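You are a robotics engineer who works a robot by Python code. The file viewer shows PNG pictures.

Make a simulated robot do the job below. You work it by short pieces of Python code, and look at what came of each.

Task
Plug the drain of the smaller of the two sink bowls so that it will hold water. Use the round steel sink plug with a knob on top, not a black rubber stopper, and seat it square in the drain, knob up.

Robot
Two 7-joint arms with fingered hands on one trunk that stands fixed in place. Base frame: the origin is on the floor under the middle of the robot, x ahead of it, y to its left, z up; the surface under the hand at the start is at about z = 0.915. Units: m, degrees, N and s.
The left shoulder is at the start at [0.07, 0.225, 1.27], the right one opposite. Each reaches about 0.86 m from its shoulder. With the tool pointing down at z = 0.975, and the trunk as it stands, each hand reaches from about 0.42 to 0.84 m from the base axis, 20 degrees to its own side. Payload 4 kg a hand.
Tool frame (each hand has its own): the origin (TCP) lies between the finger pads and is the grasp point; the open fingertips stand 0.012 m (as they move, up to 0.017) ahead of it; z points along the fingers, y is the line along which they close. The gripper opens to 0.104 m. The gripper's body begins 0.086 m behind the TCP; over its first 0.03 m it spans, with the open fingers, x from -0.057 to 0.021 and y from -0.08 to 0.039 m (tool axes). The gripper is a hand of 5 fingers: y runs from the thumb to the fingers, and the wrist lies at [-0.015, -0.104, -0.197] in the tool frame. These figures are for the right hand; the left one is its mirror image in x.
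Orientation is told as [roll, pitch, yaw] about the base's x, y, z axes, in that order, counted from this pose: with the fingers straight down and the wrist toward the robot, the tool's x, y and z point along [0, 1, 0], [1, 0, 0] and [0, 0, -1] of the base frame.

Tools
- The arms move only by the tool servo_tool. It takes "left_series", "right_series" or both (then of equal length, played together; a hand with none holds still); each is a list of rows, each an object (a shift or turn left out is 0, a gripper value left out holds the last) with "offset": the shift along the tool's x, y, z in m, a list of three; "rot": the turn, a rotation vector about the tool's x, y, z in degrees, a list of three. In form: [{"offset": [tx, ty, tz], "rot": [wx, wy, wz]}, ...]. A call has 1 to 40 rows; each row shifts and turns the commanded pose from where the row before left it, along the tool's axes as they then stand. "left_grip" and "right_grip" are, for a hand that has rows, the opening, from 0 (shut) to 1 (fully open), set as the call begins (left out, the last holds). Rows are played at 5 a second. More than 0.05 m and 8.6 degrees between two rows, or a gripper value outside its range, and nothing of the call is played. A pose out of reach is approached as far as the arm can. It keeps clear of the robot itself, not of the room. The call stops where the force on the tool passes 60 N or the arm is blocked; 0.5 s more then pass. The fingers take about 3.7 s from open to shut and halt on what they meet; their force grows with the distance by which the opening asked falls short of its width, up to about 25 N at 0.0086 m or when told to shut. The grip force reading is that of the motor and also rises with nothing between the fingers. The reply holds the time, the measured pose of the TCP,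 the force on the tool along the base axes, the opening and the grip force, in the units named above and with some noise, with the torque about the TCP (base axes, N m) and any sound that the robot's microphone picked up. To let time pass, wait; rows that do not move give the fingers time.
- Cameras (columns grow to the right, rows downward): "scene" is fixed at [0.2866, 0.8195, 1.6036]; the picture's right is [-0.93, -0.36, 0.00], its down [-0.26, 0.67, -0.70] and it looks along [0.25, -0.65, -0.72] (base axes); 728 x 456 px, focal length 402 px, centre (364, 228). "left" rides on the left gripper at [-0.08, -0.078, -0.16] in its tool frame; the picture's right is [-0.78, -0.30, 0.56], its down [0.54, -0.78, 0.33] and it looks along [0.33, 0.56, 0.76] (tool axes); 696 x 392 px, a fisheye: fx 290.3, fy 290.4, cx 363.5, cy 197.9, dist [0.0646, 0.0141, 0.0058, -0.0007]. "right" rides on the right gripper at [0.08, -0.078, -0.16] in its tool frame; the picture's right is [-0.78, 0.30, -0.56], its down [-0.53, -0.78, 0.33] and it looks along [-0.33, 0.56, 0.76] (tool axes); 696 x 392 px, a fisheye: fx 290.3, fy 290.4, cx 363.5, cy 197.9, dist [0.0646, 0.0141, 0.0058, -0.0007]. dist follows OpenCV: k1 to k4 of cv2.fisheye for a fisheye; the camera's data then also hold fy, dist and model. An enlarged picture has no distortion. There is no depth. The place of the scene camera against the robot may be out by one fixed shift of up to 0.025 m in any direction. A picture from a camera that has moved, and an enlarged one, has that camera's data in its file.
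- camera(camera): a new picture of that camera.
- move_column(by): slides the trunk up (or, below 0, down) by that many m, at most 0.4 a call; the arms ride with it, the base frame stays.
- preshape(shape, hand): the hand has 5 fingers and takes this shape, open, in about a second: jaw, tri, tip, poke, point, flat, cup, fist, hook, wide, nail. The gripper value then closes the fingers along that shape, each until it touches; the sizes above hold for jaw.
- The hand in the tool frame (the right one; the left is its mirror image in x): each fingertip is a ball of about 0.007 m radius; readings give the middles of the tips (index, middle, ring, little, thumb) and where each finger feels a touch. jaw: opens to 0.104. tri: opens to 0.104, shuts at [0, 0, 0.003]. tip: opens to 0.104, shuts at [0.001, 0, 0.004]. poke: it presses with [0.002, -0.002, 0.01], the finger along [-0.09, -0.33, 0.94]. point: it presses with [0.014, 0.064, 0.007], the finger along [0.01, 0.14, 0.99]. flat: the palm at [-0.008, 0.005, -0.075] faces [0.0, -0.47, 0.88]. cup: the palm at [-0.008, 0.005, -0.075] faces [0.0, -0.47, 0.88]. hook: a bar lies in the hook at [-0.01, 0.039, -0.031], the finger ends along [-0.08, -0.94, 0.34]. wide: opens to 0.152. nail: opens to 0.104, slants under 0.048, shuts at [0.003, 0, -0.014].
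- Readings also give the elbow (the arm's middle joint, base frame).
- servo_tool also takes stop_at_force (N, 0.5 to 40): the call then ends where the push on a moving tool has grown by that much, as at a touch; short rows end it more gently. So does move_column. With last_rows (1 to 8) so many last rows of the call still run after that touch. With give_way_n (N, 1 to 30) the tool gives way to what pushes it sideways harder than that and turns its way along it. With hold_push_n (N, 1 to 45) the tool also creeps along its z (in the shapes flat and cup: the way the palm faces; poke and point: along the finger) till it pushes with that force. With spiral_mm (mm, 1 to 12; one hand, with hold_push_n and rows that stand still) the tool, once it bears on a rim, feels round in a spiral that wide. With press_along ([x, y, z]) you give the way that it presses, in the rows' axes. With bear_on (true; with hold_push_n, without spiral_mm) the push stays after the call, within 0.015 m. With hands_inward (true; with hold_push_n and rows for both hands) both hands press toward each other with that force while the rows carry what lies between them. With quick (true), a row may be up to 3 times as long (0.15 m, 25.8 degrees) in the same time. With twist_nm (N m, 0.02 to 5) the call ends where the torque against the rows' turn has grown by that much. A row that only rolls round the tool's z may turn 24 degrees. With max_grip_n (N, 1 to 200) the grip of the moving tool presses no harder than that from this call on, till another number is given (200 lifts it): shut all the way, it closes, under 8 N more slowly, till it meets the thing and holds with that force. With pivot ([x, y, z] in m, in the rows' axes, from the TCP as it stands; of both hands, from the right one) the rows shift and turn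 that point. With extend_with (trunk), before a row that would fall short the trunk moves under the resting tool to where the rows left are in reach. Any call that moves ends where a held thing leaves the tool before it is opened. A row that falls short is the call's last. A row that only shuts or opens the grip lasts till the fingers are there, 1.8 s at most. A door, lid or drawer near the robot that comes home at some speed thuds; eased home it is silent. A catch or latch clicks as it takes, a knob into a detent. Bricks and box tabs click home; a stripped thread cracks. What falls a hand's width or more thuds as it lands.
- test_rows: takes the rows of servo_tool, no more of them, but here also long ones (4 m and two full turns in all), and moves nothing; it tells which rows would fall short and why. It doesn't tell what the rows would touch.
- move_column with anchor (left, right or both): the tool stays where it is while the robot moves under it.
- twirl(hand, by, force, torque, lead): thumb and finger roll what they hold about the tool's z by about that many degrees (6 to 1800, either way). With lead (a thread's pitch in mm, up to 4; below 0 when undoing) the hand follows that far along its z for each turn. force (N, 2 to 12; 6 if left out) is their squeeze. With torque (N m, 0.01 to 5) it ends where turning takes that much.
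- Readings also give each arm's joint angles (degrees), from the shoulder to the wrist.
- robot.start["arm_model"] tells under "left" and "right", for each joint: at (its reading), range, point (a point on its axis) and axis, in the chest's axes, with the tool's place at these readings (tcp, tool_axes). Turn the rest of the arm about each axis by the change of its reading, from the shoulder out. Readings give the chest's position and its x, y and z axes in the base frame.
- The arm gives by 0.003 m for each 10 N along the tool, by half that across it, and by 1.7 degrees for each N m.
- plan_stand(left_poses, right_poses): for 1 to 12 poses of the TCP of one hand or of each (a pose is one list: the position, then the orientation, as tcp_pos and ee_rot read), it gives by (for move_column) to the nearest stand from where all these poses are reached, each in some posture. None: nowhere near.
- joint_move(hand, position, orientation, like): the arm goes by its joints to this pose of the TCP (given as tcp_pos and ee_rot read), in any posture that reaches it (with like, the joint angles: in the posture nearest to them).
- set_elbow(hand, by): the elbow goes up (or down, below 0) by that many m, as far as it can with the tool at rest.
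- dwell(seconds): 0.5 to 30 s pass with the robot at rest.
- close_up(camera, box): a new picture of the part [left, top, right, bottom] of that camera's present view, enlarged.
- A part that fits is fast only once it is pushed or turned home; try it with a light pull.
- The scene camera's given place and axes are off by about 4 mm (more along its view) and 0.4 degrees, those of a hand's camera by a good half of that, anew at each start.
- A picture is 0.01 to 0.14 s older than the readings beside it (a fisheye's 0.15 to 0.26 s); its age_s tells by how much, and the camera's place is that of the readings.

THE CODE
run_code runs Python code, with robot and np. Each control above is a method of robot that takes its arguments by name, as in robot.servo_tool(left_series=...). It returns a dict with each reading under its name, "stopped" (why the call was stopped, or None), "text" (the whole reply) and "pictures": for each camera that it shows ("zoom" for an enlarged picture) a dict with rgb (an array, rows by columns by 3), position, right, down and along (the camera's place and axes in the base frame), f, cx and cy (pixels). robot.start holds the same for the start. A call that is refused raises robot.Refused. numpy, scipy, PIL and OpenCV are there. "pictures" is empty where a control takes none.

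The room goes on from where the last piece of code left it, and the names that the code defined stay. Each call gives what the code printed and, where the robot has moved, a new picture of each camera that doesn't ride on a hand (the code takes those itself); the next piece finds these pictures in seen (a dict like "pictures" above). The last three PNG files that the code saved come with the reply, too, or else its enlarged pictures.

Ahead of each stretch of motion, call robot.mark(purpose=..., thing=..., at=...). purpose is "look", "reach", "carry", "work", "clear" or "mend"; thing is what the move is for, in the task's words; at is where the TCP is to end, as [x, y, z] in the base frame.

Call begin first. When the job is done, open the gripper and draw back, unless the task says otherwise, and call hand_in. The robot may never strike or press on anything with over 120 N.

Request:
begin()

```text
The code runs in /workdir/runs/start0.
time_s: 0.0
left_tcp_pos: [0.4148, 0.3982, 1.1282]
left_ee_rot: [0.0, 0.0, 0.1]
left_wrist_force: [-0.2, 0.4, -0.1]
left_wrist_torque: [-0.02, 0.01, 0.01]
left_opening: 0.1035
left_finger_force: 0.0
left_shape: jaw
left_fingertips: [[-0.0059, 0.0579, 0.003], [0.0113, 0.0598, 0.0039], [0.0279, 0.0596, -0.0002], [0.0427, 0.0568, -0.0194], [0.0001, -0.0587, 0.0018]]
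left_joint angles: [-2.5, 67.6, 29.2, 129.5, 69.0, -91.5, 26.4]
left_elbow: [0.0839, 0.5328, 1.1533]
right_tcp_pos: [0.4356, -0.335, 1.1523]
right_ee_rot: [0.0, -0.1, 0.0]
right_wrist_force: [0.5, 0.2, 0.1]
right_wrist_torque: [0.02, -0.01, -0.01]
right_opening: 0.1038
right_finger_force: 0.0
right_shape: jaw
right_fingertips: [[0.0063, 0.0581, 0.003], [-0.0109, 0.0582, 0.0043], [-0.0281, 0.0584, 0.0007], [-0.0434, 0.0573, -0.0191], [0.0003, -0.0599, 0.0021]]
right_joint angles: [69.8, 86.1, -51.7, 131.5, -105.2, 78.3, -134.3]
right_elbow: [0.109, -0.5551, 1.2693]
trunk travel left (down, up): [-0.765, 0.175]
chest position: [0.0006, 0.0002, 1.2702]
chest axes: [[1.0, 0.0, -0.0001], [0.0, 1.0, 0.0], [0.0001, 0.0, 1.0]]
at 0 s; pictures: scene
```

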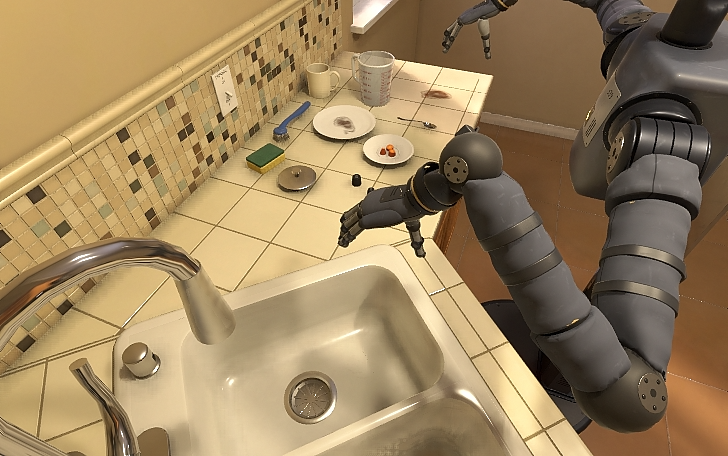

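```python
from PIL import Image
import json
print({k:v for k,v in robot.start.items() if k not in ('pictures',)})
def save(p,name):
    Image.fromarray(np.asarray(p['rgb']).astype(np.uint8)).save(name)
def meta(p): return {k:v for k,v in p.items() if k!='rgb'}
sc=robot.start['pictures']['scene']; print(meta(sc))
r=robot.camera(camera='left'); L0=r['pictures']['left']; save(L0,'l0.png'); print(meta(L0))
r=robot.camera(camera='right'); R0=r['pictures']['right']; save(R0,'r0.png'); print(meta(R0))
r=robot.close_up(camera='scene',box=[260,145,380,220]); Z0=r['pictures']['zoom']; save(Z0,'z0.png'); print(meta(Z0))
```

```text
{'stopped': None, 'text': 'time_s: 0.0\nleft_tcp_pos: [0.4148, 0.3982, 1.1282]\nleft_ee_rot: [0.0, 0.0, 0.1]\nleft_wrist_force: [-0.2, 0.4, -0.1]\nleft_wrist_torque: [-0.02, 0.01, 0.01]\nleft_opening: 0.1035\nleft_finger_force: 0.0\nleft_shape: jaw\nleft_fingertips: [[-0.0059, 0.0579, 0.003], [0.0113, 0.0598, 0.0039], [0.0279, 0.0596, -0.0002], [0.0427, 0.0568, -0.0194], [0.0001, -0.0587, 0.0018]]\nleft_joint angles: [-2.5, 67.6, 29.2, 129.5, 69.0, -91.5, 26.4]\nleft_elbow: [0.0839, 0.5328, 1.1533]\nright_tcp_pos: [0.4356, -0.335, 1.1523]\nright_ee_rot: [0.0, -0.1, 0.0]\nright_wrist_force: [0.5, 0.2, 0.1]\nright_wrist_torque: [0.02, -0.01, -0.01]\nright_opening: 0.1038\nright_finger_force: 0.0\nright_shape: jaw\nright_fingertips: [[0.0063, 0.0581, 0.003], [-0.0109, 0.0582, 0.0043], [-0.0281, 0.0584, 0.0007], [-0.0434, 0.0573, -0.0191], [0.0003, -0.0599, 0.0021]]\nright_joint angles: [69.8, 86.1, -51.7, 131.5, -105.2, 78.3, -134.3]\nright_elbow: [0.109, -0.5551, 1.2693]\ntrunk travel left (down, up): [-0.765, 0.175]\nchest position: [0.0006, 0.0002, 1.2702]\nchest axes: [[1.0, 0.0, -0.0001], [0.0, 1.0, 0.0], [0.0001, 0.0, 1.0]]', 'time_s': 0.0, 'left_tcp_pos':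 [0.4148, 0.3982, 1.1282], 'left_ee_rot': [0.0, 0.0, 0.1], 'left_wrist_force': [-0.2, 0.4, -0.1], 'left_wrist_torque': [-0.02, 0.01, 0.01], 'left_opening': 0.1035, 'left_finger_force': 0.0, 'left_shape': 'jaw', 'left_fingertips': [[-0.0059, 0.0579, 0.003], [0.0113, 0.0598, 0.0039], [0.0279, 0.0596, -0.0002], [0.0427, 0.0568, -0.0194], [0.0001, -0.0587, 0.0018]], 'left_joint angles': [-2.5, 67.6, 29.2, 129.5, 69.0, -91.5, 26.4], 'left_elbow': [0.0839, 0.5328, 1.1533], 'right_tcp_pos': [0.4356, -0.335, 1.1523], 'right_ee_rot': [0.0, -0.1, 0.0], 'right_wrist_force': [0.5, 0.2, 0.1], 'right_wrist_torque': [0.02, -0.01, -0.01], 'right_opening': 0.1038, 'right_finger_force': 0.0, 'right_shape': 'jaw', 'right_fingertips': [[0.0063, 0.0581, 0.003], [-0.0109, 0.0582, 0.0043], [-0.0281, 0.0584, 0.0007], [-0.0434, 0.0573, -0.0191], [0.0003, -0.0599, 0.0021]], 'right_joint angles': [69.8, 86.1, -51.7, 131.5, -105.2, 78.3, -134.3], 'right_elbow': [0.109, -0.5551, 1.2693], 'trunk travel left (down, up)': [-0.765, 0.175], 'chest position': [0.0006, 0.0002, 1.2702], 'chest axes': [[1.0, 0.0, -0.0001], [0.0, 1.0, 0.0], [0.0001, 0.0, 1.0]], 'arm_model': {'left': {'at': [-2.46, 67.64, 29.17, 129.47, 69.01, -91.54, 26.41], 'range': [[-66.0, 170.0], [-23.0, 147.0], [-147.0, 147.0], [2.0, 144.0], [-164.0, 164.0], [-115.0, 115.0], [-172.0, 172.0]], 'point': [[0.0698, 0.155, 0.0001], [0.0698, 0.225, 0.0001], [0.0682, 0.3165, -0.0375], [0.0823, 0.5339, -0.1171], [0.1627, 0.5064, -0.0621], [0.31, 0.4127, 0.056], [0.3431, 0.4127, 0.0121]], 'axis': [[0.0, -1.0, 0.0], [0.9991, 0.0, -0.0428], [0.0163, -0.9248, 0.38], [0.4524, -0.3321, -0.8277], [-0.6987, 0.4447, -0.5603], [-0.3553, -0.8956, -0.2677], [-0.6019, 0.0001, 0.7986]], 'slides': [False, False, False, False, False, False, False], 'tcp': [0.4145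, 0.3976, -0.1412], 'tool_axes': [[0.0002, 1.0, 0.0], [1.0, -0.0002, 0.0001], [0.0001, 0.0, -1.0]]}, 'right': {'at': [69.81, 86.07, -51.69, 131.46, -105.17, 78.28, -134.28], 'range': [[-66.0, 170.0], [-23.0, 147.0], [-147.0, 147.0], [2.0, 144.0], [-164.0, 164.0], [-115.0, 115.0], [-172.0, 172.0]], 'point': [[0.0698, -0.155, 0.0001], [0.0698, -0.225, 0.0001], [0.0762, -0.3238, -0.0023], [0.11, -0.5532, -0.0015], [0.1899, -0.4979, 0.027], [0.3308, -0.3502, 0.0796], [0.3639, -0.3502, 0.0357]], 'axis': [[0.0, -1.0, 0.0], [-0.3449, 0.0, -0.9386], [0.0643, -0.9977, -0.0236], [-0.3098, -0.0425, 0.9498], [0.6684, 0.7008, 0.2494], [-0.5716, 0.6984, -0.4307], [0.6018, 0.0, -0.7986]], 'slides': [False, False, False, False, False, False, False], 'tcp': [0.4352, -0.3352, -0.1177], 'tool_axes': [[0.0003, 1.0, 0.0002], [1.0, -0.0003, 0.0], [0.0, 0.0002, -1.0]]}}}
{'position': array([0.2866, 0.8195, 1.6036]), 'right': array([-0.9314, -0.364 ,  0.    ]), 'down': array([-0.2611,  0.6681, -0.6968]), 'along': array([ 0.2536, -0.649 , -0.7173]), 'f': 402.3, 'cx': 364.0, 'cy': 228.0, 'age_s': 0.04}
{'position': array([0.3364, 0.3173, 1.2883]), 'right': array([-0.2964, -0.7758, -0.5571]), 'down': array([-0.7769,  0.5352, -0.332 ]), 'along': array([ 0.5557,  0.3345, -0.7612]), 'f': 290.3, 'cx': 363.5, 'cy': 197.9, 'fy': 290.4, 'dist': array([ 0.0646,  0.0141,  0.0058, -0.0007]), 'model': 'fisheye', 'age_s': 0.19}
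{'position': array([ 0.3584, -0.2558,  1.3124]), 'right': array([ 0.2954, -0.7764,  0.5568]), 'down': array([-0.7782, -0.5336, -0.3312]), 'along': array([ 0.5543, -0.3355, -0.7617]), 'f': 290.3, 'cx': 363.5, 'cy': 197.9, 'fy': 290.4, 'dist': array([ 0.0646,  0.0141,  0.0058, -0.0007]), 'model': 'fisheye', 'age_s': 0.232}
{'position': array([0.2866, 0.8195, 1.6036]), 'right': array([-0.9314, -0.364 ,  0.    ]), 'down': array([-0.2611,  0.6681, -0.6968]), 'along': array([ 0.2536, -0.649 , -0.7173]), 'f': 2440.5, 'cx': 630.9, 'cy': 504.0, 'age_s': 0.04}
at 0 s; pictures: l0.png, r0.png, z0.png
```

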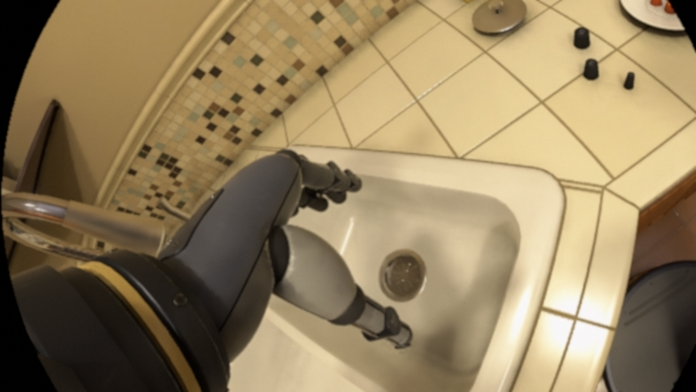

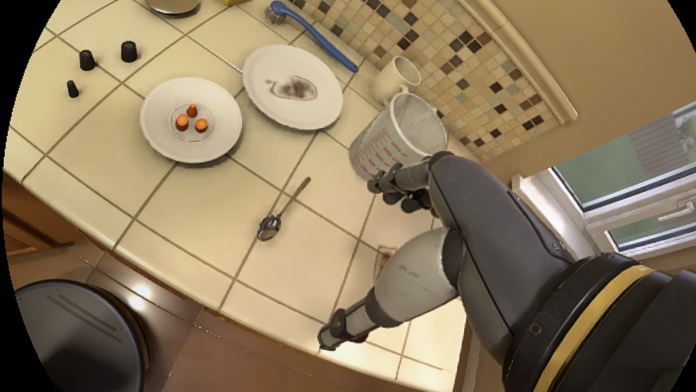

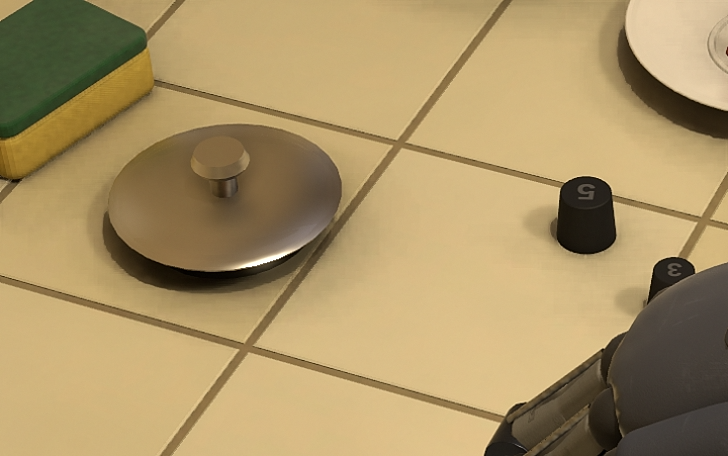

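```python
r=robot.close_up(camera='scene',box=[265,365,361,425]); Z1=r['pictures']['zoom']; save(Z1,'z1.png'); print(meta(Z1))
r=robot.close_up(camera='left',box=[355,245,455,305]); Z2=r['pictures']['zoom']; save(Z2,'z2.png'); print(meta(Z2))
r=robot.close_up(camera='left',box=[450,0,550,56]); Z3=r['pictures']['zoom']; save(Z3,'z3.png'); print(meta(Z3))
```

```text
{'position': array([0.2866, 0.8195, 1.6036]), 'right': array([-0.9314, -0.364 ,  0.    ]), 'down': array([-0.2611,  0.6681, -0.6968]), 'along': array([ 0.2536, -0.649 , -0.7173]), 'f': 3050.6, 'cx': 750.8, 'cy': -1038.4, 'age_s': 0.04}
{'position': array([0.3364, 0.3173, 1.2883]), 'right': array([-0.2964, -0.7758, -0.5571]), 'down': array([-0.7769,  0.5352, -0.332 ]), 'along': array([ 0.5557,  0.3345, -0.7612]), 'f': 1897.5, 'cx': 57.5, 'cy': -180.7, 'age_s': 0.19}
{'position': array([0.3364, 0.3173, 1.2883]), 'right': array([-0.2964, -0.7758, -0.5571]), 'down': array([-0.7769,  0.5352, -0.332 ]), 'along': array([ 0.5557,  0.3345, -0.7612]), 'f': 1372.6, 'cx': -448.4, 'cy': 1322.3, 'age_s': 0.19}
at 0 s; pictures: z1.png, z2.png, z3.png
```

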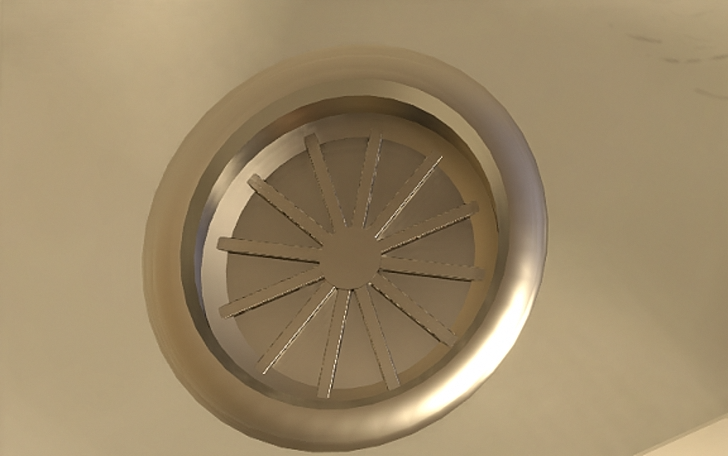

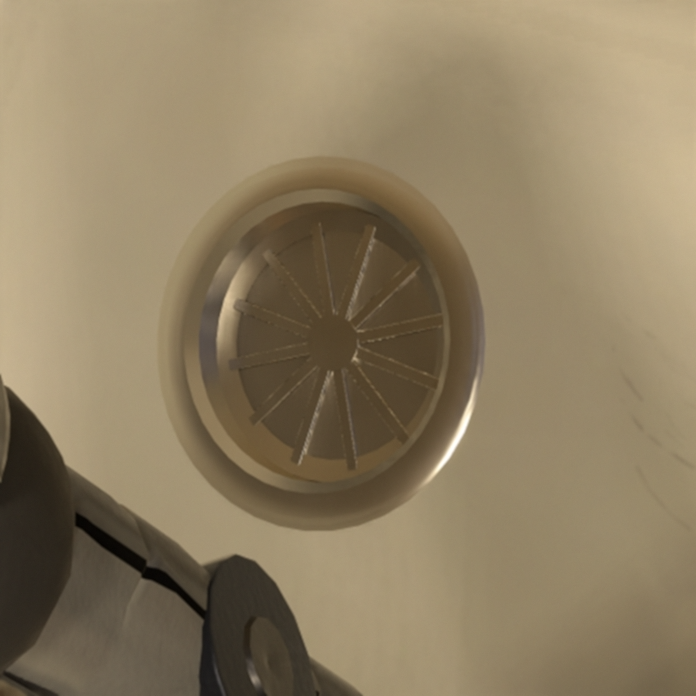

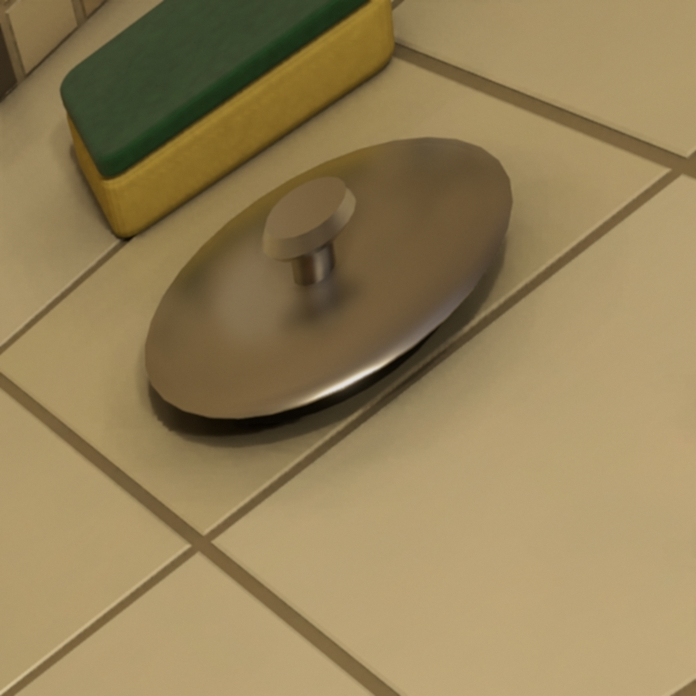

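```python
import cv2
def ray(p,u,v):
    if p.get('model')=='fisheye':
        K=np.array([[p['f'],0,p['cx']],[0,p['fy'],p['cy']],[0,0,1.]])
        x=(u-p['cx'])/p['f']; y=(v-p['cy'])/p['fy']; td=np.hypot(x,y)
        k=p['dist']; th=td
        for _ in range(30):
            th-= (th*(1+k[0]*th**2+k[1]*th**4+k[2]*th**6+k[3]*th**8)-td)/(1+3*k[0]*th**2+5*k[1]*th**4+7*k[2]*th**6+9*k[3]*th**8)
        c=np.array([np.sin(th)*x/max(td,1e-9),np.sin(th)*y/max(td,1e-9),np.cos(th)])
    else:
        c=np.array([(u-p['cx'])/p['f'],(v-p['cy'])/p['f'],1.])
    d=c[0]*np.array(p['right'])+c[1]*np.array(p['down'])+c[2]*np.array(p['along'])
    return np.array(p['position'],float),d/np.linalg.norm(d)
def proj(p,X):
    X=np.asarray(X,float); d=X-np.array(p['position'])
    x=d@np.array(p['right']); y=d@np.array(p['down']); z=d@np.array(p['along'])
    if p.get('model')=='fisheye':
        r=np.hypot(x,y); th=np.arctan2(r,z); k=p['dist']
        td=th*(1+k[0]*th**2+k[1]*th**4+k[2]*th**6+k[3]*th**8)
        return np.stack([p['cx']+p['f']*td*x/r,p['cy']+p['fy']*td*y/r],-1)
    return np.stack([p['cx']+p['f']*x/z,p['cy']+p['f']*y/z],-1)
def onz(p,u,v,z):
    o,d=ray(p,u,v); return o+d*(z-o[2])/d[2]
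def tri(obs):
    A=np.zeros((3,3)); b=np.zeros(3); rs=[]
    for p,u,v in obs:
        o,d=ray(p,u,v); M=np.eye(3)-np.outer(d,d); A+=M; b+=M@o; rs.append((o,M))
    X=np.linalg.solve(A,b)
    return X,[round(float(np.linalg.norm(M@(X-o))),4) for o,M in rs]
np.set_printoptions(precision=4,suppress=True)
print('knob top',tri([(Z0,219,152),(Z3,307,207)]))
print('drain hub',tri([(Z1,350,258),(Z2,332,343)]))
print('tile x',tri([(Z0,398,143),(Z3,682,168)]), tri([(Z0,245,348),(Z3,203,543)]))
print('stopper5',tri([(Z0,586,191),(L0,582,31),(R0,129,45)]))
def ortho(p,z,x0,x1,y0,y1,s=600):
    xs=np.arange(x1,x0,-1/s); ys=np.arange(y1,y0,-1/s)
    X,Y=np.meshgrid(xs,ys,indexing='ij'); P=np.stack([X,Y,np.full_like(X,z)],-1)
    uv=proj(p,P).astype(np.float32)
    im=cv2.remap(np.asarray(p['rgb']).astype(np.uint8),uv[...,0],uv[...,1],cv2.INTER_LINEAR)
    for x in np.arange(np.ceil(x0*10)/10,x1,0.1):
        r_=int((x1-x)*s); cv2.line(im,(0,r_),(12,r_),(255,0,0),1); cv2.putText(im,'%.1f'%x,(14,r_+4),0,0.4,(255,0,0))
    for y in np.arange(np.ceil(y0*10)/10,y1,0.1):
        c_=int((y1-y)*s); cv2.line(im,(c_,0),(c_,12),(255,0,0),1); cv2.putText(im,'%.1f'%y,(c_-10,24),0,0.4,(255,0,0))
    return im
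Image.fromarray(ortho(sc,0.92,-0.1,1.1,-0.3,1.3)).save('o1.png')
Image.fromarray(ortho(L0,0.92,-0.1,1.1,-0.3,1.3)).save('o2.png')
```

```text
knob top (array([0.7581, 0.1006, 0.9576]), [0.0019, 0.0019])
drain hub (array([0.518 , 0.5427, 0.7196]), [0.0002, 0.0002])
tile x (array([0.7122, 0.0237, 0.92  ]), [0.0016, 0.0016]) (array([0.7162, 0.1679, 0.9146]), [0.0019, 0.0019])
stopper5 (array([0.619 , 0.037 , 0.9309]), [0.0059, 0.0028, 0.0034])
at 0 s; pictures: o1.png, o2.png
```

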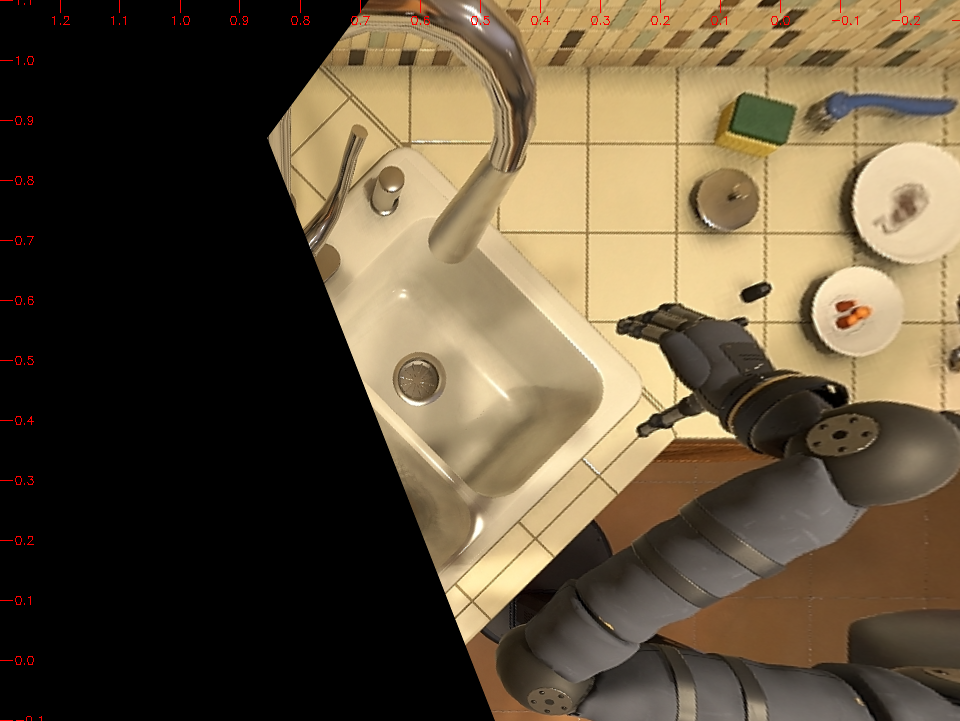

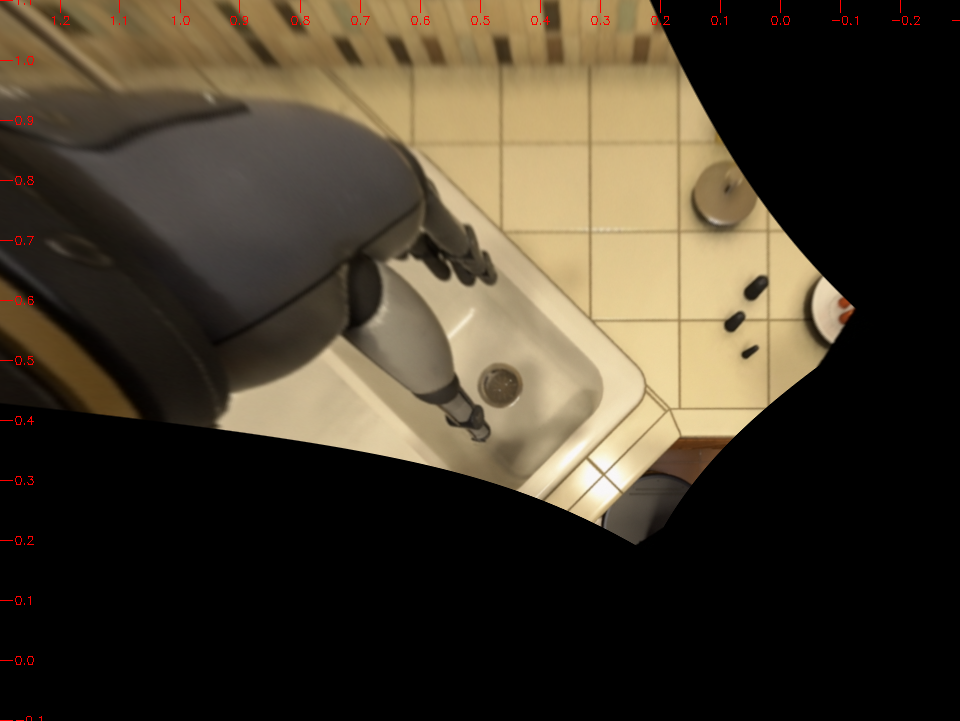

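```python
r=robot.close_up(camera='left',box=[0,130,220,330]); Z4=r['pictures']['zoom']; save(Z4,'z4.png'); print(meta(Z4))
r=robot.close_up(camera='scene',box=[0,220,376,456]); Z5=r['pictures']['zoom']; save(Z5,'z5.png'); print(meta(Z5))
r=robot.close_up(camera='left',box=[200,240,480,392]); Z6=r['pictures']['zoom']; save(Z6,'z6.png'); print(meta(Z6))
```

```text
{'position': array([0.3364, 0.3173, 1.2883]), 'right': array([-0.2964, -0.7758, -0.5571]), 'down': array([-0.7769,  0.5352, -0.332 ]), 'along': array([ 0.5557,  0.3345, -0.7612]), 'f': 162.3, 'cx': 347.9, 'cy': 347.9, 'age_s': 0.19}
{'position': array([0.2866, 0.8195, 1.6036]), 'right': array([-0.9314, -0.364 ,  0.    ]), 'down': array([-0.2611,  0.6681, -0.6968]), 'along': array([ 0.2536, -0.649 , -0.7173]), 'f': 777.3, 'cx': 703.3, 'cy': 15.5, 'age_s': 0.04}
{'position': array([0.3364, 0.3173, 1.2883]), 'right': array([-0.2964, -0.7758, -0.5571]), 'down': array([-0.7769,  0.5352, -0.332 ]), 'along': array([ 0.5557,  0.3345, -0.7612]), 'f': 588.6, 'cx': 414.5, 'cy': 58.7, 'age_s': 0.19}
at 0 s; pictures: z4.png, z5.png, z6.png
```

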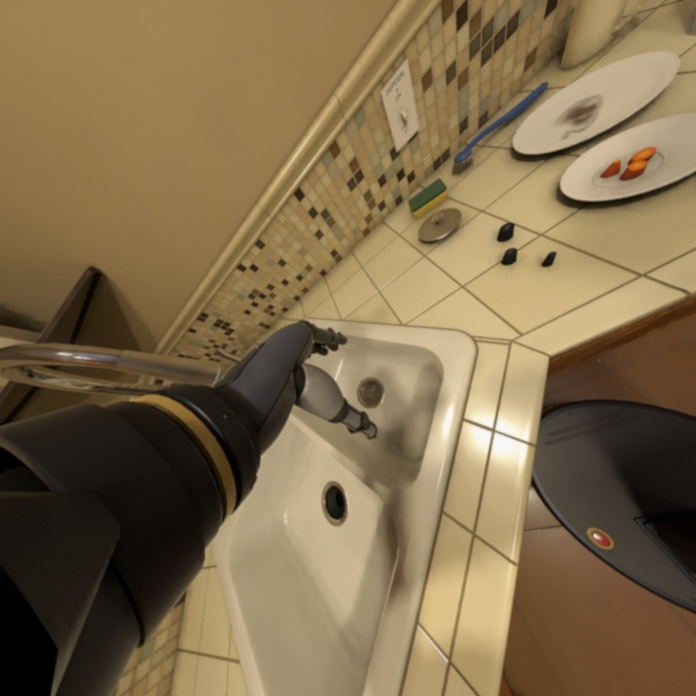

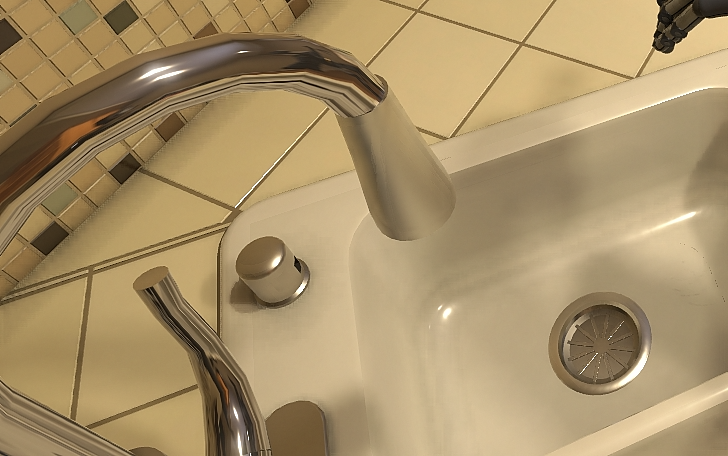

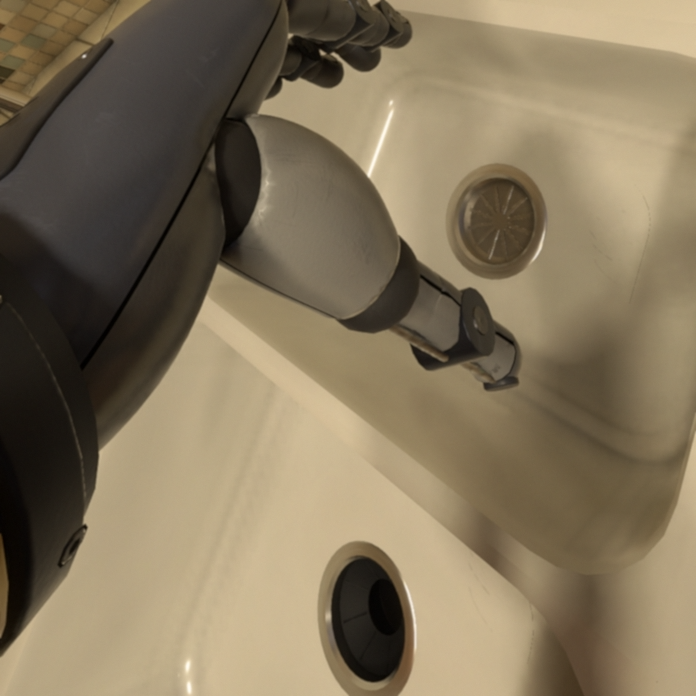

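```python
Image.fromarray(ortho(Z4,0.92,-0.2,1.0,-0.1,1.4)).save('o3.png')
from scipy.optimize import least_squares
def crop(p,box,s,name,marks=()):
    im=Image.fromarray(np.asarray(p['rgb']).astype(np.uint8)).crop(box).resize(((box[2]-box[0])*s,(box[3]-box[1])*s),Image.BICUBIC)
    a=np.array(im)
    for m,c in marks:
        for u,v in np.atleast_2d(m):
            cv2.circle(a,(int(round((u+.5-box[0])*s)),int(round((v+.5-box[1])*s))),1,c,-1)
    Image.fromarray(a).save(name)
crop(L0,(0,150,220,300),4,'c1.png')
print('spout collar',tri([(Z5,362,98),(L0,70,217)]))
for z in (1.1,1.15,1.2): 
    X=onz(Z5,415,205,z); print(X,proj(L0,X))
```

```text
spout collar (array([0.5425, 0.6509, 1.2837]), [0.0007, 0.0007])
[0.5905 0.6202 1.1   ] [219.3303 216.9974]
[0.5603 0.64   1.15  ] [180.0814 232.0695]
[0.5302 0.6598 1.2   ] [135.7018 249.5316]
at 0 s; pictures: o3.png, c1.png
```

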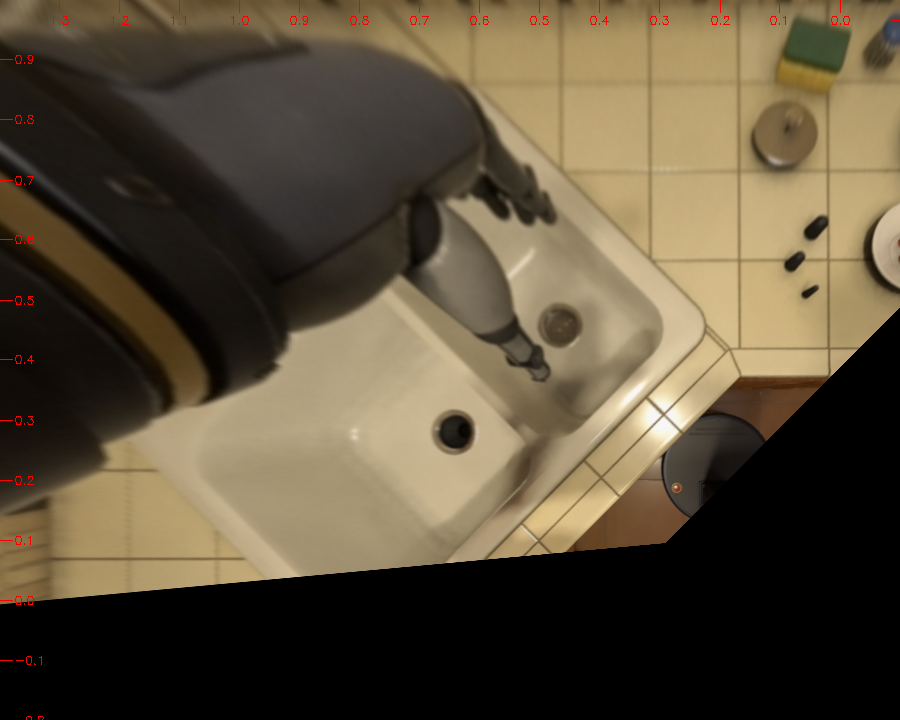

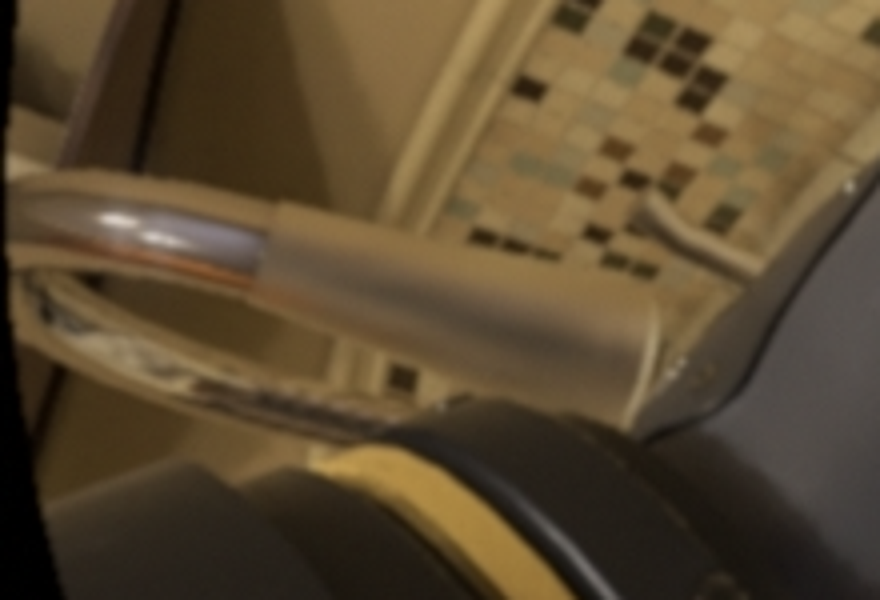

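```python
r=robot.close_up(camera='scene',box=[272,160,322,194]); Z7=r['pictures']['zoom']; save(Z7,'z7.png'); print(meta(Z7))
r=robot.close_up(camera='right',box=[135,0,215,40]); Z8=r['pictures']['zoom']; save(Z8,'z8.png'); print(meta(Z8))
crop(Z3,(230,150,390,310),5,'c2.png')
```

```text
{'position': array([0.2866, 0.8195, 1.6036]), 'right': array([-0.9314, -0.364 ,  0.    ]), 'down': array([-0.2611,  0.6681, -0.6968]), 'along': array([ 0.2536, -0.649 , -0.7173]), 'f': 5395.2, 'cx': 1262.6, 'cy': 912.0, 'age_s': 0.04}
{'position': array([ 0.3584, -0.2558,  1.3124]), 'right': array([ 0.2954, -0.7764,  0.5568]), 'down': array([-0.7782, -0.5336, -0.3312]), 'along': array([ 0.5543, -0.3355, -0.7617]), 'f': 1404.8, 'cx': 1538.7, 'cy': 1461.8, 'age_s': 0.232}
at 0 s; pictures: z7.png, z8.png, c2.png
```

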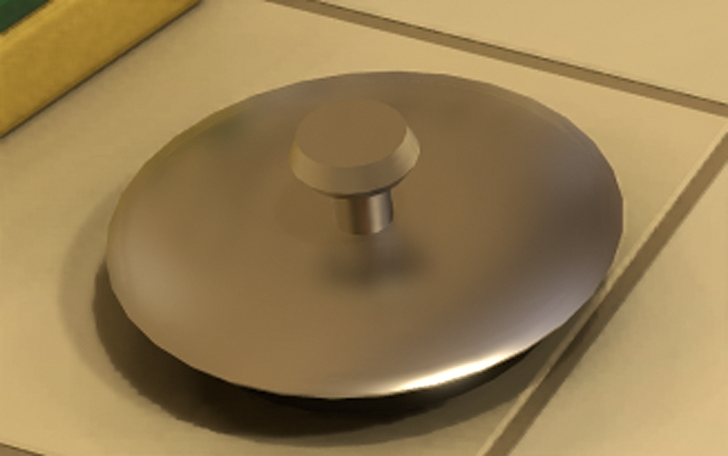

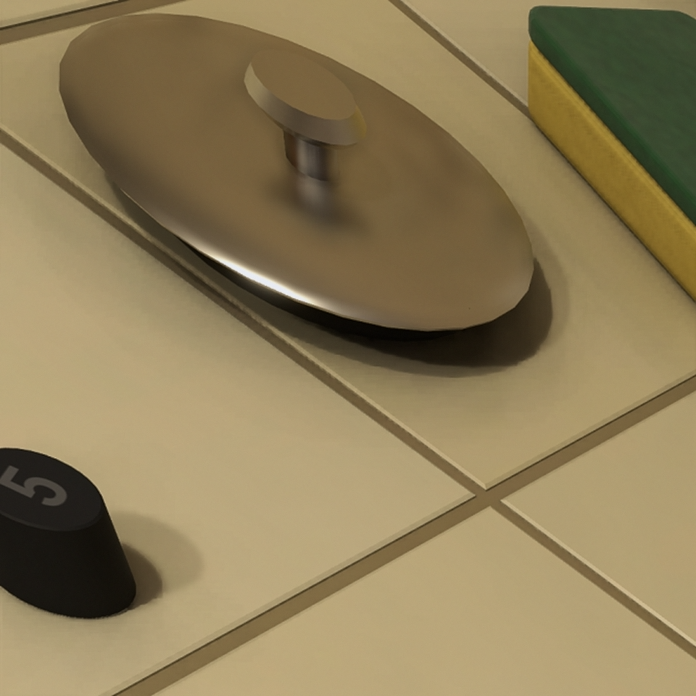

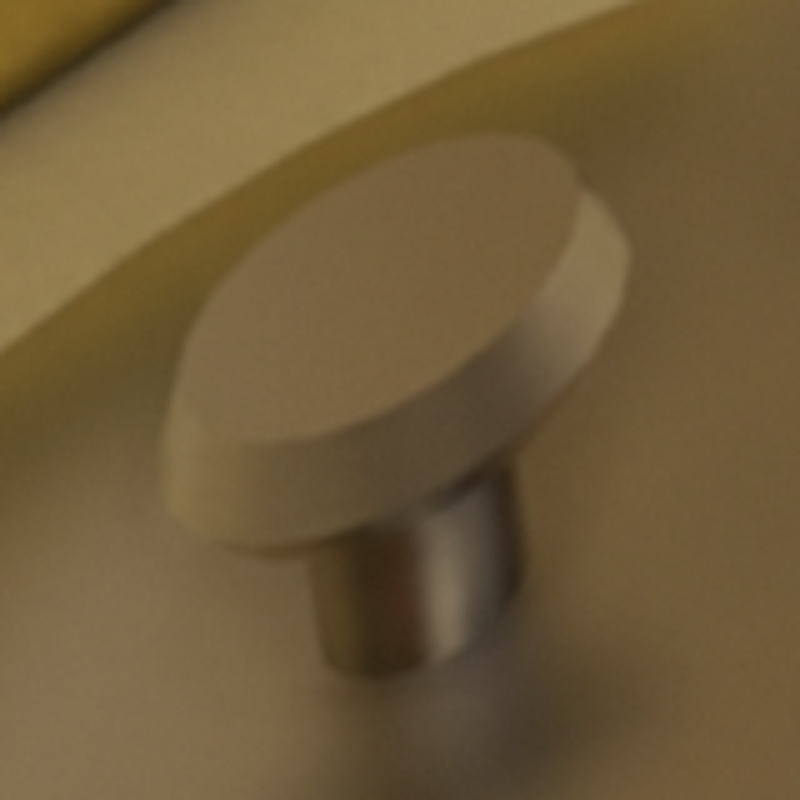

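```python
print('tile',tri([(Z3,682,168),(Z8,487,497)]),tri([(Z0,398,143),(Z3,682,168),(Z8,487,497)]))
print('knob top',tri([(Z3,305.5,207.3),(Z8,304,84.5)]),tri([(Z7,352,133),(Z3,305.5,207.3),(Z8,304,84.5)]))
def fitcirc(obs,x0,fix={}):
    names=['x','y','z','r']; free=[i for i,n in enumerate(names) if n not in fix]
    def full(q):
        v=np.array(x0,float)
        for n in fix: v[names.index(n)]=fix[n]
        v[free]=q; return v
    def f(q):
        v=full(q); return [np.linalg.norm(onz(p,a,b,v[2])[:2]-v[:2])-v[3] for p,pts in obs for a,b in pts]
    s=least_squares(f,np.array(x0,float)[free],x_scale=0.01); return full(s.x),float(np.std(s.fun))
d7=[(107,255),(150,158),(260,94),(400,71),(540,104),(623,205),(590,298),(480,372),(330,398),(220,380),(135,318)]
d3=[(146,360),(160,300),(215,230),(330,160),(430,137),(490,153),(512,200),(480,274),(400,355),(300,406),(215,418),(165,400)]
d8=[(59,80),(72,40),(145,14),(250,30),(350,73),(450,145),(520,220),(533,270),(500,317),(420,330),(320,311),(200,251),(100,163)]
print('disc',fitcirc([(Z3,d3),(Z8,d8)],[.758,.1,.93,.05]),fitcirc([(Z7,d7),(Z3,d3),(Z8,d8)],[.758,.1,.93,.05]))
c=lambda pts:[(230+u/5-.5,150+v/5-.5) for u,v in pts]
top3=c([(180,380),(220,290),(330,185),(490,132),(560,160),(578,205),(520,315),(400,405),(260,445),(195,425)])
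top7=[(296,140),(310,112),(355,98),(395,108),(407,128),(390,156),(345,168),(310,160)]
top8=[(252,66),(275,48),(320,60),(350,88),(357,108),(335,120),(295,112),(262,89)]
print('top',fitcirc([(Z3,top3),(Z8,top8)],[.758,.1,.95,.01]),fitcirc([(Z7,top7),(Z3,top3),(Z8,top8)],[.758,.1,.95,.01]))
w3=c([(163,480),(190,530),(270,548),(380,520),(480,463),(575,375),(630,260)])
w7=[(290,160),(300,182),(340,195),(385,189),(410,172),(419,150)]
w8=[(245,85),(262,111),(295,134),(335,145),(360,139)]
print('wide',fitcirc([(Z3,w3),(Z8,w8)],[.758,.1,.95,.012]),fitcirc([(Z7,w7),(Z3,w3),(Z8,w8)],[.758,.1,.95,.012]))
s3=c([(325,660),(370,680),(430,665),(490,625),(525,570)])
s7=[(338,222),(350,233),(370,235),(386,229),(394,215)]
s8=[(287,162),(298,174),(315,180),(330,178)]
print('stem base',fitcirc([(Z3,s3),(Z8,s8)],[.758,.1,.94,.0055],{'r':.0055}),fitcirc([(Z7,s7),(Z3,s3),(Z8,s8)],[.758,.1,.94,.0055],{'r':.0055}))
o1=[(143,260),(170,160),(250,75),(360,44),(470,78),(535,160),(548,230),(520,325),(440,415),(330,452),(230,425),(165,345)]
o2=[(159,340),(185,245),(250,177),(330,155),(410,185),(470,265),(484,345),(465,430),(400,503),(315,531),(230,500),(175,420)]
print('drain outer',fitcirc([(Z1,o1),(Z2,o2)],[.518,.543,.73,.055]))
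i1=[(180,260),(205,170),(270,105),(360,80),(450,108),(500,175),(510,230),(485,310),(420,380),(330,409),(250,388),(197,330)]
i2=[(184,340),(205,262),(260,205),(325,188),(390,213),(438,275),(451,345),(435,415),(385,472),(315,493),(245,468),(198,405)]
print('drain inner',fitcirc([(Z1,i1),(Z2,i2)],[.518,.543,.73,.045]))
```

```text
tile (array([0.7321, 0.0079, 0.9026]), [0.0001, 0.0001]) (array([0.7265, 0.0073, 0.9048]), [0.0057, 0.0039, 0.0032])
knob top (array([0.7787, 0.09  , 0.9441]), [0.0002, 0.0002]) (array([0.772 , 0.0888, 0.9461]), [0.0061, 0.0043, 0.0038])
disc (array([0.7787, 0.09  , 0.9191, 0.0527]), 0.0008383387145518516) (array([0.7727, 0.0897, 0.9214, 0.0523]), 0.003716252573392091)
top (array([0.7789, 0.0902, 0.944 , 0.0115]), 0.0006522841950928687) (array([0.7735, 0.0903, 0.9461, 0.0121]), 0.003713367740285225)
wide (array([0.7785, 0.0901, 0.9386, 0.013 ]), 0.00018534028188343655) (array([0.7713, 0.0901, 0.942 , 0.0138]), 0.003919176284231824)
stem base (array([0.7779, 0.0903, 0.9224, 0.0055]), 0.0003703756660014389) (array([0.7679, 0.09  , 0.9241, 0.0055]), 0.002901085941171691)
drain outer (array([0.5182, 0.5422, 0.7334, 0.0568]), 0.0004963758785614189)
drain inner (array([0.5183, 0.5425, 0.7336, 0.0463]), 0.0004255464983453506)
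at 0 s; pictures: none, as the robot has not moved
```

```python
from scipy.ndimage import gaussian_filter1d
def patch(p,c,z,h=0.035,s=4000):
    a=np.arange(-h,h+1e-9,1/s); X,Y=np.meshgrid(c[0]+a,c[1]+a,indexing='ij')
    uv=proj(p,np.stack([X,Y,np.full_like(X,z)],-1)).astype(np.float32)
    return cv2.remap(np.asarray(p['rgb']).astype(np.uint8),uv[...,0],uv[...,1],cv2.INTER_LINEAR,borderMode=cv2.BORDER_REPLICATE),a
def cross(p,c,z):
    c=np.array(c,float)
    for h in (0.03,0.018):
        im,a=patch(p,c,z,h); g=im.astype(float).mean(2); q=[]
        for ax in (1,0):
            pr=np.median(g,axis=ax); d=gaussian_filter1d(pr,5)-gaussian_filter1d(pr,25); d[:12]=0; d[-12:]=0
            i=int(np.argmin(d)); q.append((a[i],-d[i]))
        c=c+np.array([q[0][0],q[1][0]])
    im,a=patch(p,c,z,0.015); m=len(a)//2; cv2.circle(im,(m,m),2,(255,0,0),-1)
    return c,min(q[0][1],q[1][1]),im
cams={'scene':sc,'left':L0,'right':R0}
org={'scene':onz(Z0,398,143,0.91),'left':onz(Z3,682,168,0.91),'right':onz(Z8,487,497,0.91)}
print(org)
OB=[];ims=[]
for n,p in cams.items():
    H,W=p['rgb'].shape[:2]
    for i in (-2,-1,0,1):
        for j in range(-4,4):
            c=org[n]+np.array([i*.152,j*.152,0])
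            if c[0]-c[1]<0.28: continue
            u,v=proj(p,c)
            if not(5<u<W-5 and 5<v<H-5): continue
            b=[int(max(0,u-50)),int(max(0,v-35)),int(min(W,u+50)),int(min(H,v+35))]
            zz=robot.close_up(camera=n,box=b)['pictures']['zoom']
            cc,q,im=cross(zz,c[:2],0.91)
            cv2.putText(im,'%d%s'%(len(OB),n[0]),(2,14),0,0.5,(0,0,255),1)
            OB.append((n,i,j,cc,q)); ims.append(im)
for k,o in enumerate(OB): print(k,o)
while len(ims)%9: ims.append(np.zeros_like(ims[0]))
Image.fromarray(np.vstack([np.hstack(ims[k:k+9]) for k in range(0,len(ims),9)])).save('g.png')
```

```text
{'scene': array([0.717 , 0.0143, 0.91  ]), 'left': array([0.7244, 0.0139, 0.91  ]), 'right': array([0.7255, 0.0032, 0.91  ])}
0 ('scene', -2, -4, array([ 0.4145, -0.5872]), np.float64(49.75803553838256))
1 ('scene', -2, -3, array([ 0.4147, -0.4362]), np.float64(30.32342463788477))
2 ('scene', -2, -2, array([ 0.413 , -0.3095]), np.float64(17.745555792693494))
3 ('scene', -2, -1, array([ 0.4145, -0.1245]), np.float64(2.1751693702144905))
4 ('scene', -2, 0, array([0.4165, 0.0088]), np.float64(0.6127837521400181))
5 ('scene', -1, -4, array([ 0.5642, -0.5882]), np.float64(45.92379761027914))
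6 ('scene', -1, -3, array([ 0.5645, -0.4367]), np.float64(25.47191484438177))
7 ('scene', -1, -2, array([ 0.565 , -0.2857]), np.float64(34.2489917738599))
8 ('scene', -1, -1, array([ 0.5852, -0.1092]), np.float64(19.70351538186268))
9 ('scene', -1, 0, array([0.566 , 0.0155]), np.float64(41.499841766394866))
10 ('scene', -1, 1, array([0.555, 0.178]), np.float64(4.343793901357834))
11 ('scene', 0, -4, array([ 0.7147, -0.589 ]), np.float64(29.55724746654606))
12 ('scene', 0, -3, array([ 0.7055, -0.4595]), np.float64(3.2428812344459885))
13 ('scene', 0, -2, array([ 0.6822, -0.3022]), np.float64(3.992913026447951))
14 ('scene', 0, -1, array([ 0.7165, -0.1427]), np.float64(39.77266960626098))
15 ('scene', 0, 0, array([0.7165, 0.0145]), np.float64(40.172507550928714))
16 ('scene', 0, 1, array([0.717, 0.165]), np.float64(40.491186625433386))
17 ('scene', 0, 2, array([0.7177, 0.3155]), np.float64(43.440051352583225))
18 ('scene', 1, -4, array([ 0.8652, -0.5902]), np.float64(12.646749927495478))
19 ('scene', 1, -3, array([ 0.8655, -0.4392]), np.float64(32.80260021747135))
20 ('scene', 1, -2, array([ 0.8662, -0.2882]), np.float64(40.011068148294555))
21 ('scene', 1, -1, array([ 0.8665, -0.1372]), np.float64(36.999162576114585))
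22 ('scene', 1, 0, array([0.8735, 0.0205]), np.float64(12.163614067474612))
23 ('scene', 1, 1, array([0.8677, 0.1638]), np.float64(39.80300509107103))
24 ('scene', 1, 2, array([0.8682, 0.3145]), np.float64(39.43233333693294))
25 ('scene', 1, 3, array([0.8537, 0.4483]), np.float64(5.200828684412983))
26 ('left', -1, -1, array([ 0.5699, -0.1153]), np.float64(23.661570198940396))
27 ('left', -1, 0, array([0.5729, 0.0122]), np.float64(38.963302624408186))
28 ('left', -1, 1, array([0.5719, 0.1647]), np.float64(40.91925365572118))
29 ('left', 0, 0, array([0.7247, 0.0129]), np.float64(35.2147674289466))
30 ('left', 0, 1, array([0.7237, 0.1652]), np.float64(34.960359746787205))
31 ('left', 0, 2, array([0.7224, 0.3169]), np.float64(40.14279931550362))
32 ('left', 1, 1, array([0.8754, 0.1657]), np.float64(33.304435673652804))
33 ('left', 1, 2, array([0.8739, 0.3174]), np.float64(35.507421653344124))
34 ('left', 1, 3, array([0.8727, 0.4687]), np.float64(30.4272702712842))
35 ('right', -2, -4, array([ 0.4212, -0.606 ]), np.float64(46.36516863230733))
36 ('right', -2, -3, array([ 0.446 , -0.4583]), np.float64(16.10078705550432))
37 ('right', -2, -2, array([ 0.4215, -0.3   ]), np.float64(35.24467007267009))
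38 ('right', -2, -1, array([ 0.422 , -0.1478]), np.float64(37.00738461989886))
39 ('right', -2, 0, array([0.4222, 0.0047]), np.float64(39.269796189615306))
40 ('right', -1, -4, array([ 0.5707, -0.566 ]), np.float64(0.7946925150920521))
41 ('right', -1, -3, array([ 0.5727, -0.453 ]), np.float64(24.67185772683652))
42 ('right', -1, -2, array([ 0.5727, -0.3005]), np.float64(31.54172262319352))
43 ('right', -1, -1, array([ 0.5692, -0.1213]), np.float64(32.66303019614877))
44 ('right', -1, 0, array([0.5732, 0.004 ]), np.float64(42.049891574168655))
45 ('right', -1, 1, array([0.5735, 0.1557]), np.float64(39.77018074944479))
46 ('right', 0, -4, array([ 0.722 , -0.5795]), np.float64(11.385757661197168))
47 ('right', 0, -3, array([ 0.7297, -0.4505]), np.float64(15.712866135426907))
48 ('right', 0, -2, array([ 0.725, -0.302]), np.float64(45.19242379436402))
49 ('right', 0, -1, array([ 0.7062, -0.1415]), np.float64(1.6830672912879834))
50 ('right', 0, 0, array([0.7255, 0.0037]), np.float64(35.341441602275864))
51 ('right', 1, -4, array([ 0.9032, -0.577 ]), np.float64(15.592394087146701))
52 ('right', 1, -3, array([ 0.8562, -0.4528]), np.float64(2.0647990012475788))
53 ('right', 1, -2, array([ 0.8772, -0.3013]), np.float64(33.81559496918585))
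54 ('right', 1, -1, array([ 0.8772, -0.149 ]), np.float64(32.00380971703014))
at 0 s; pictures: g.png
```

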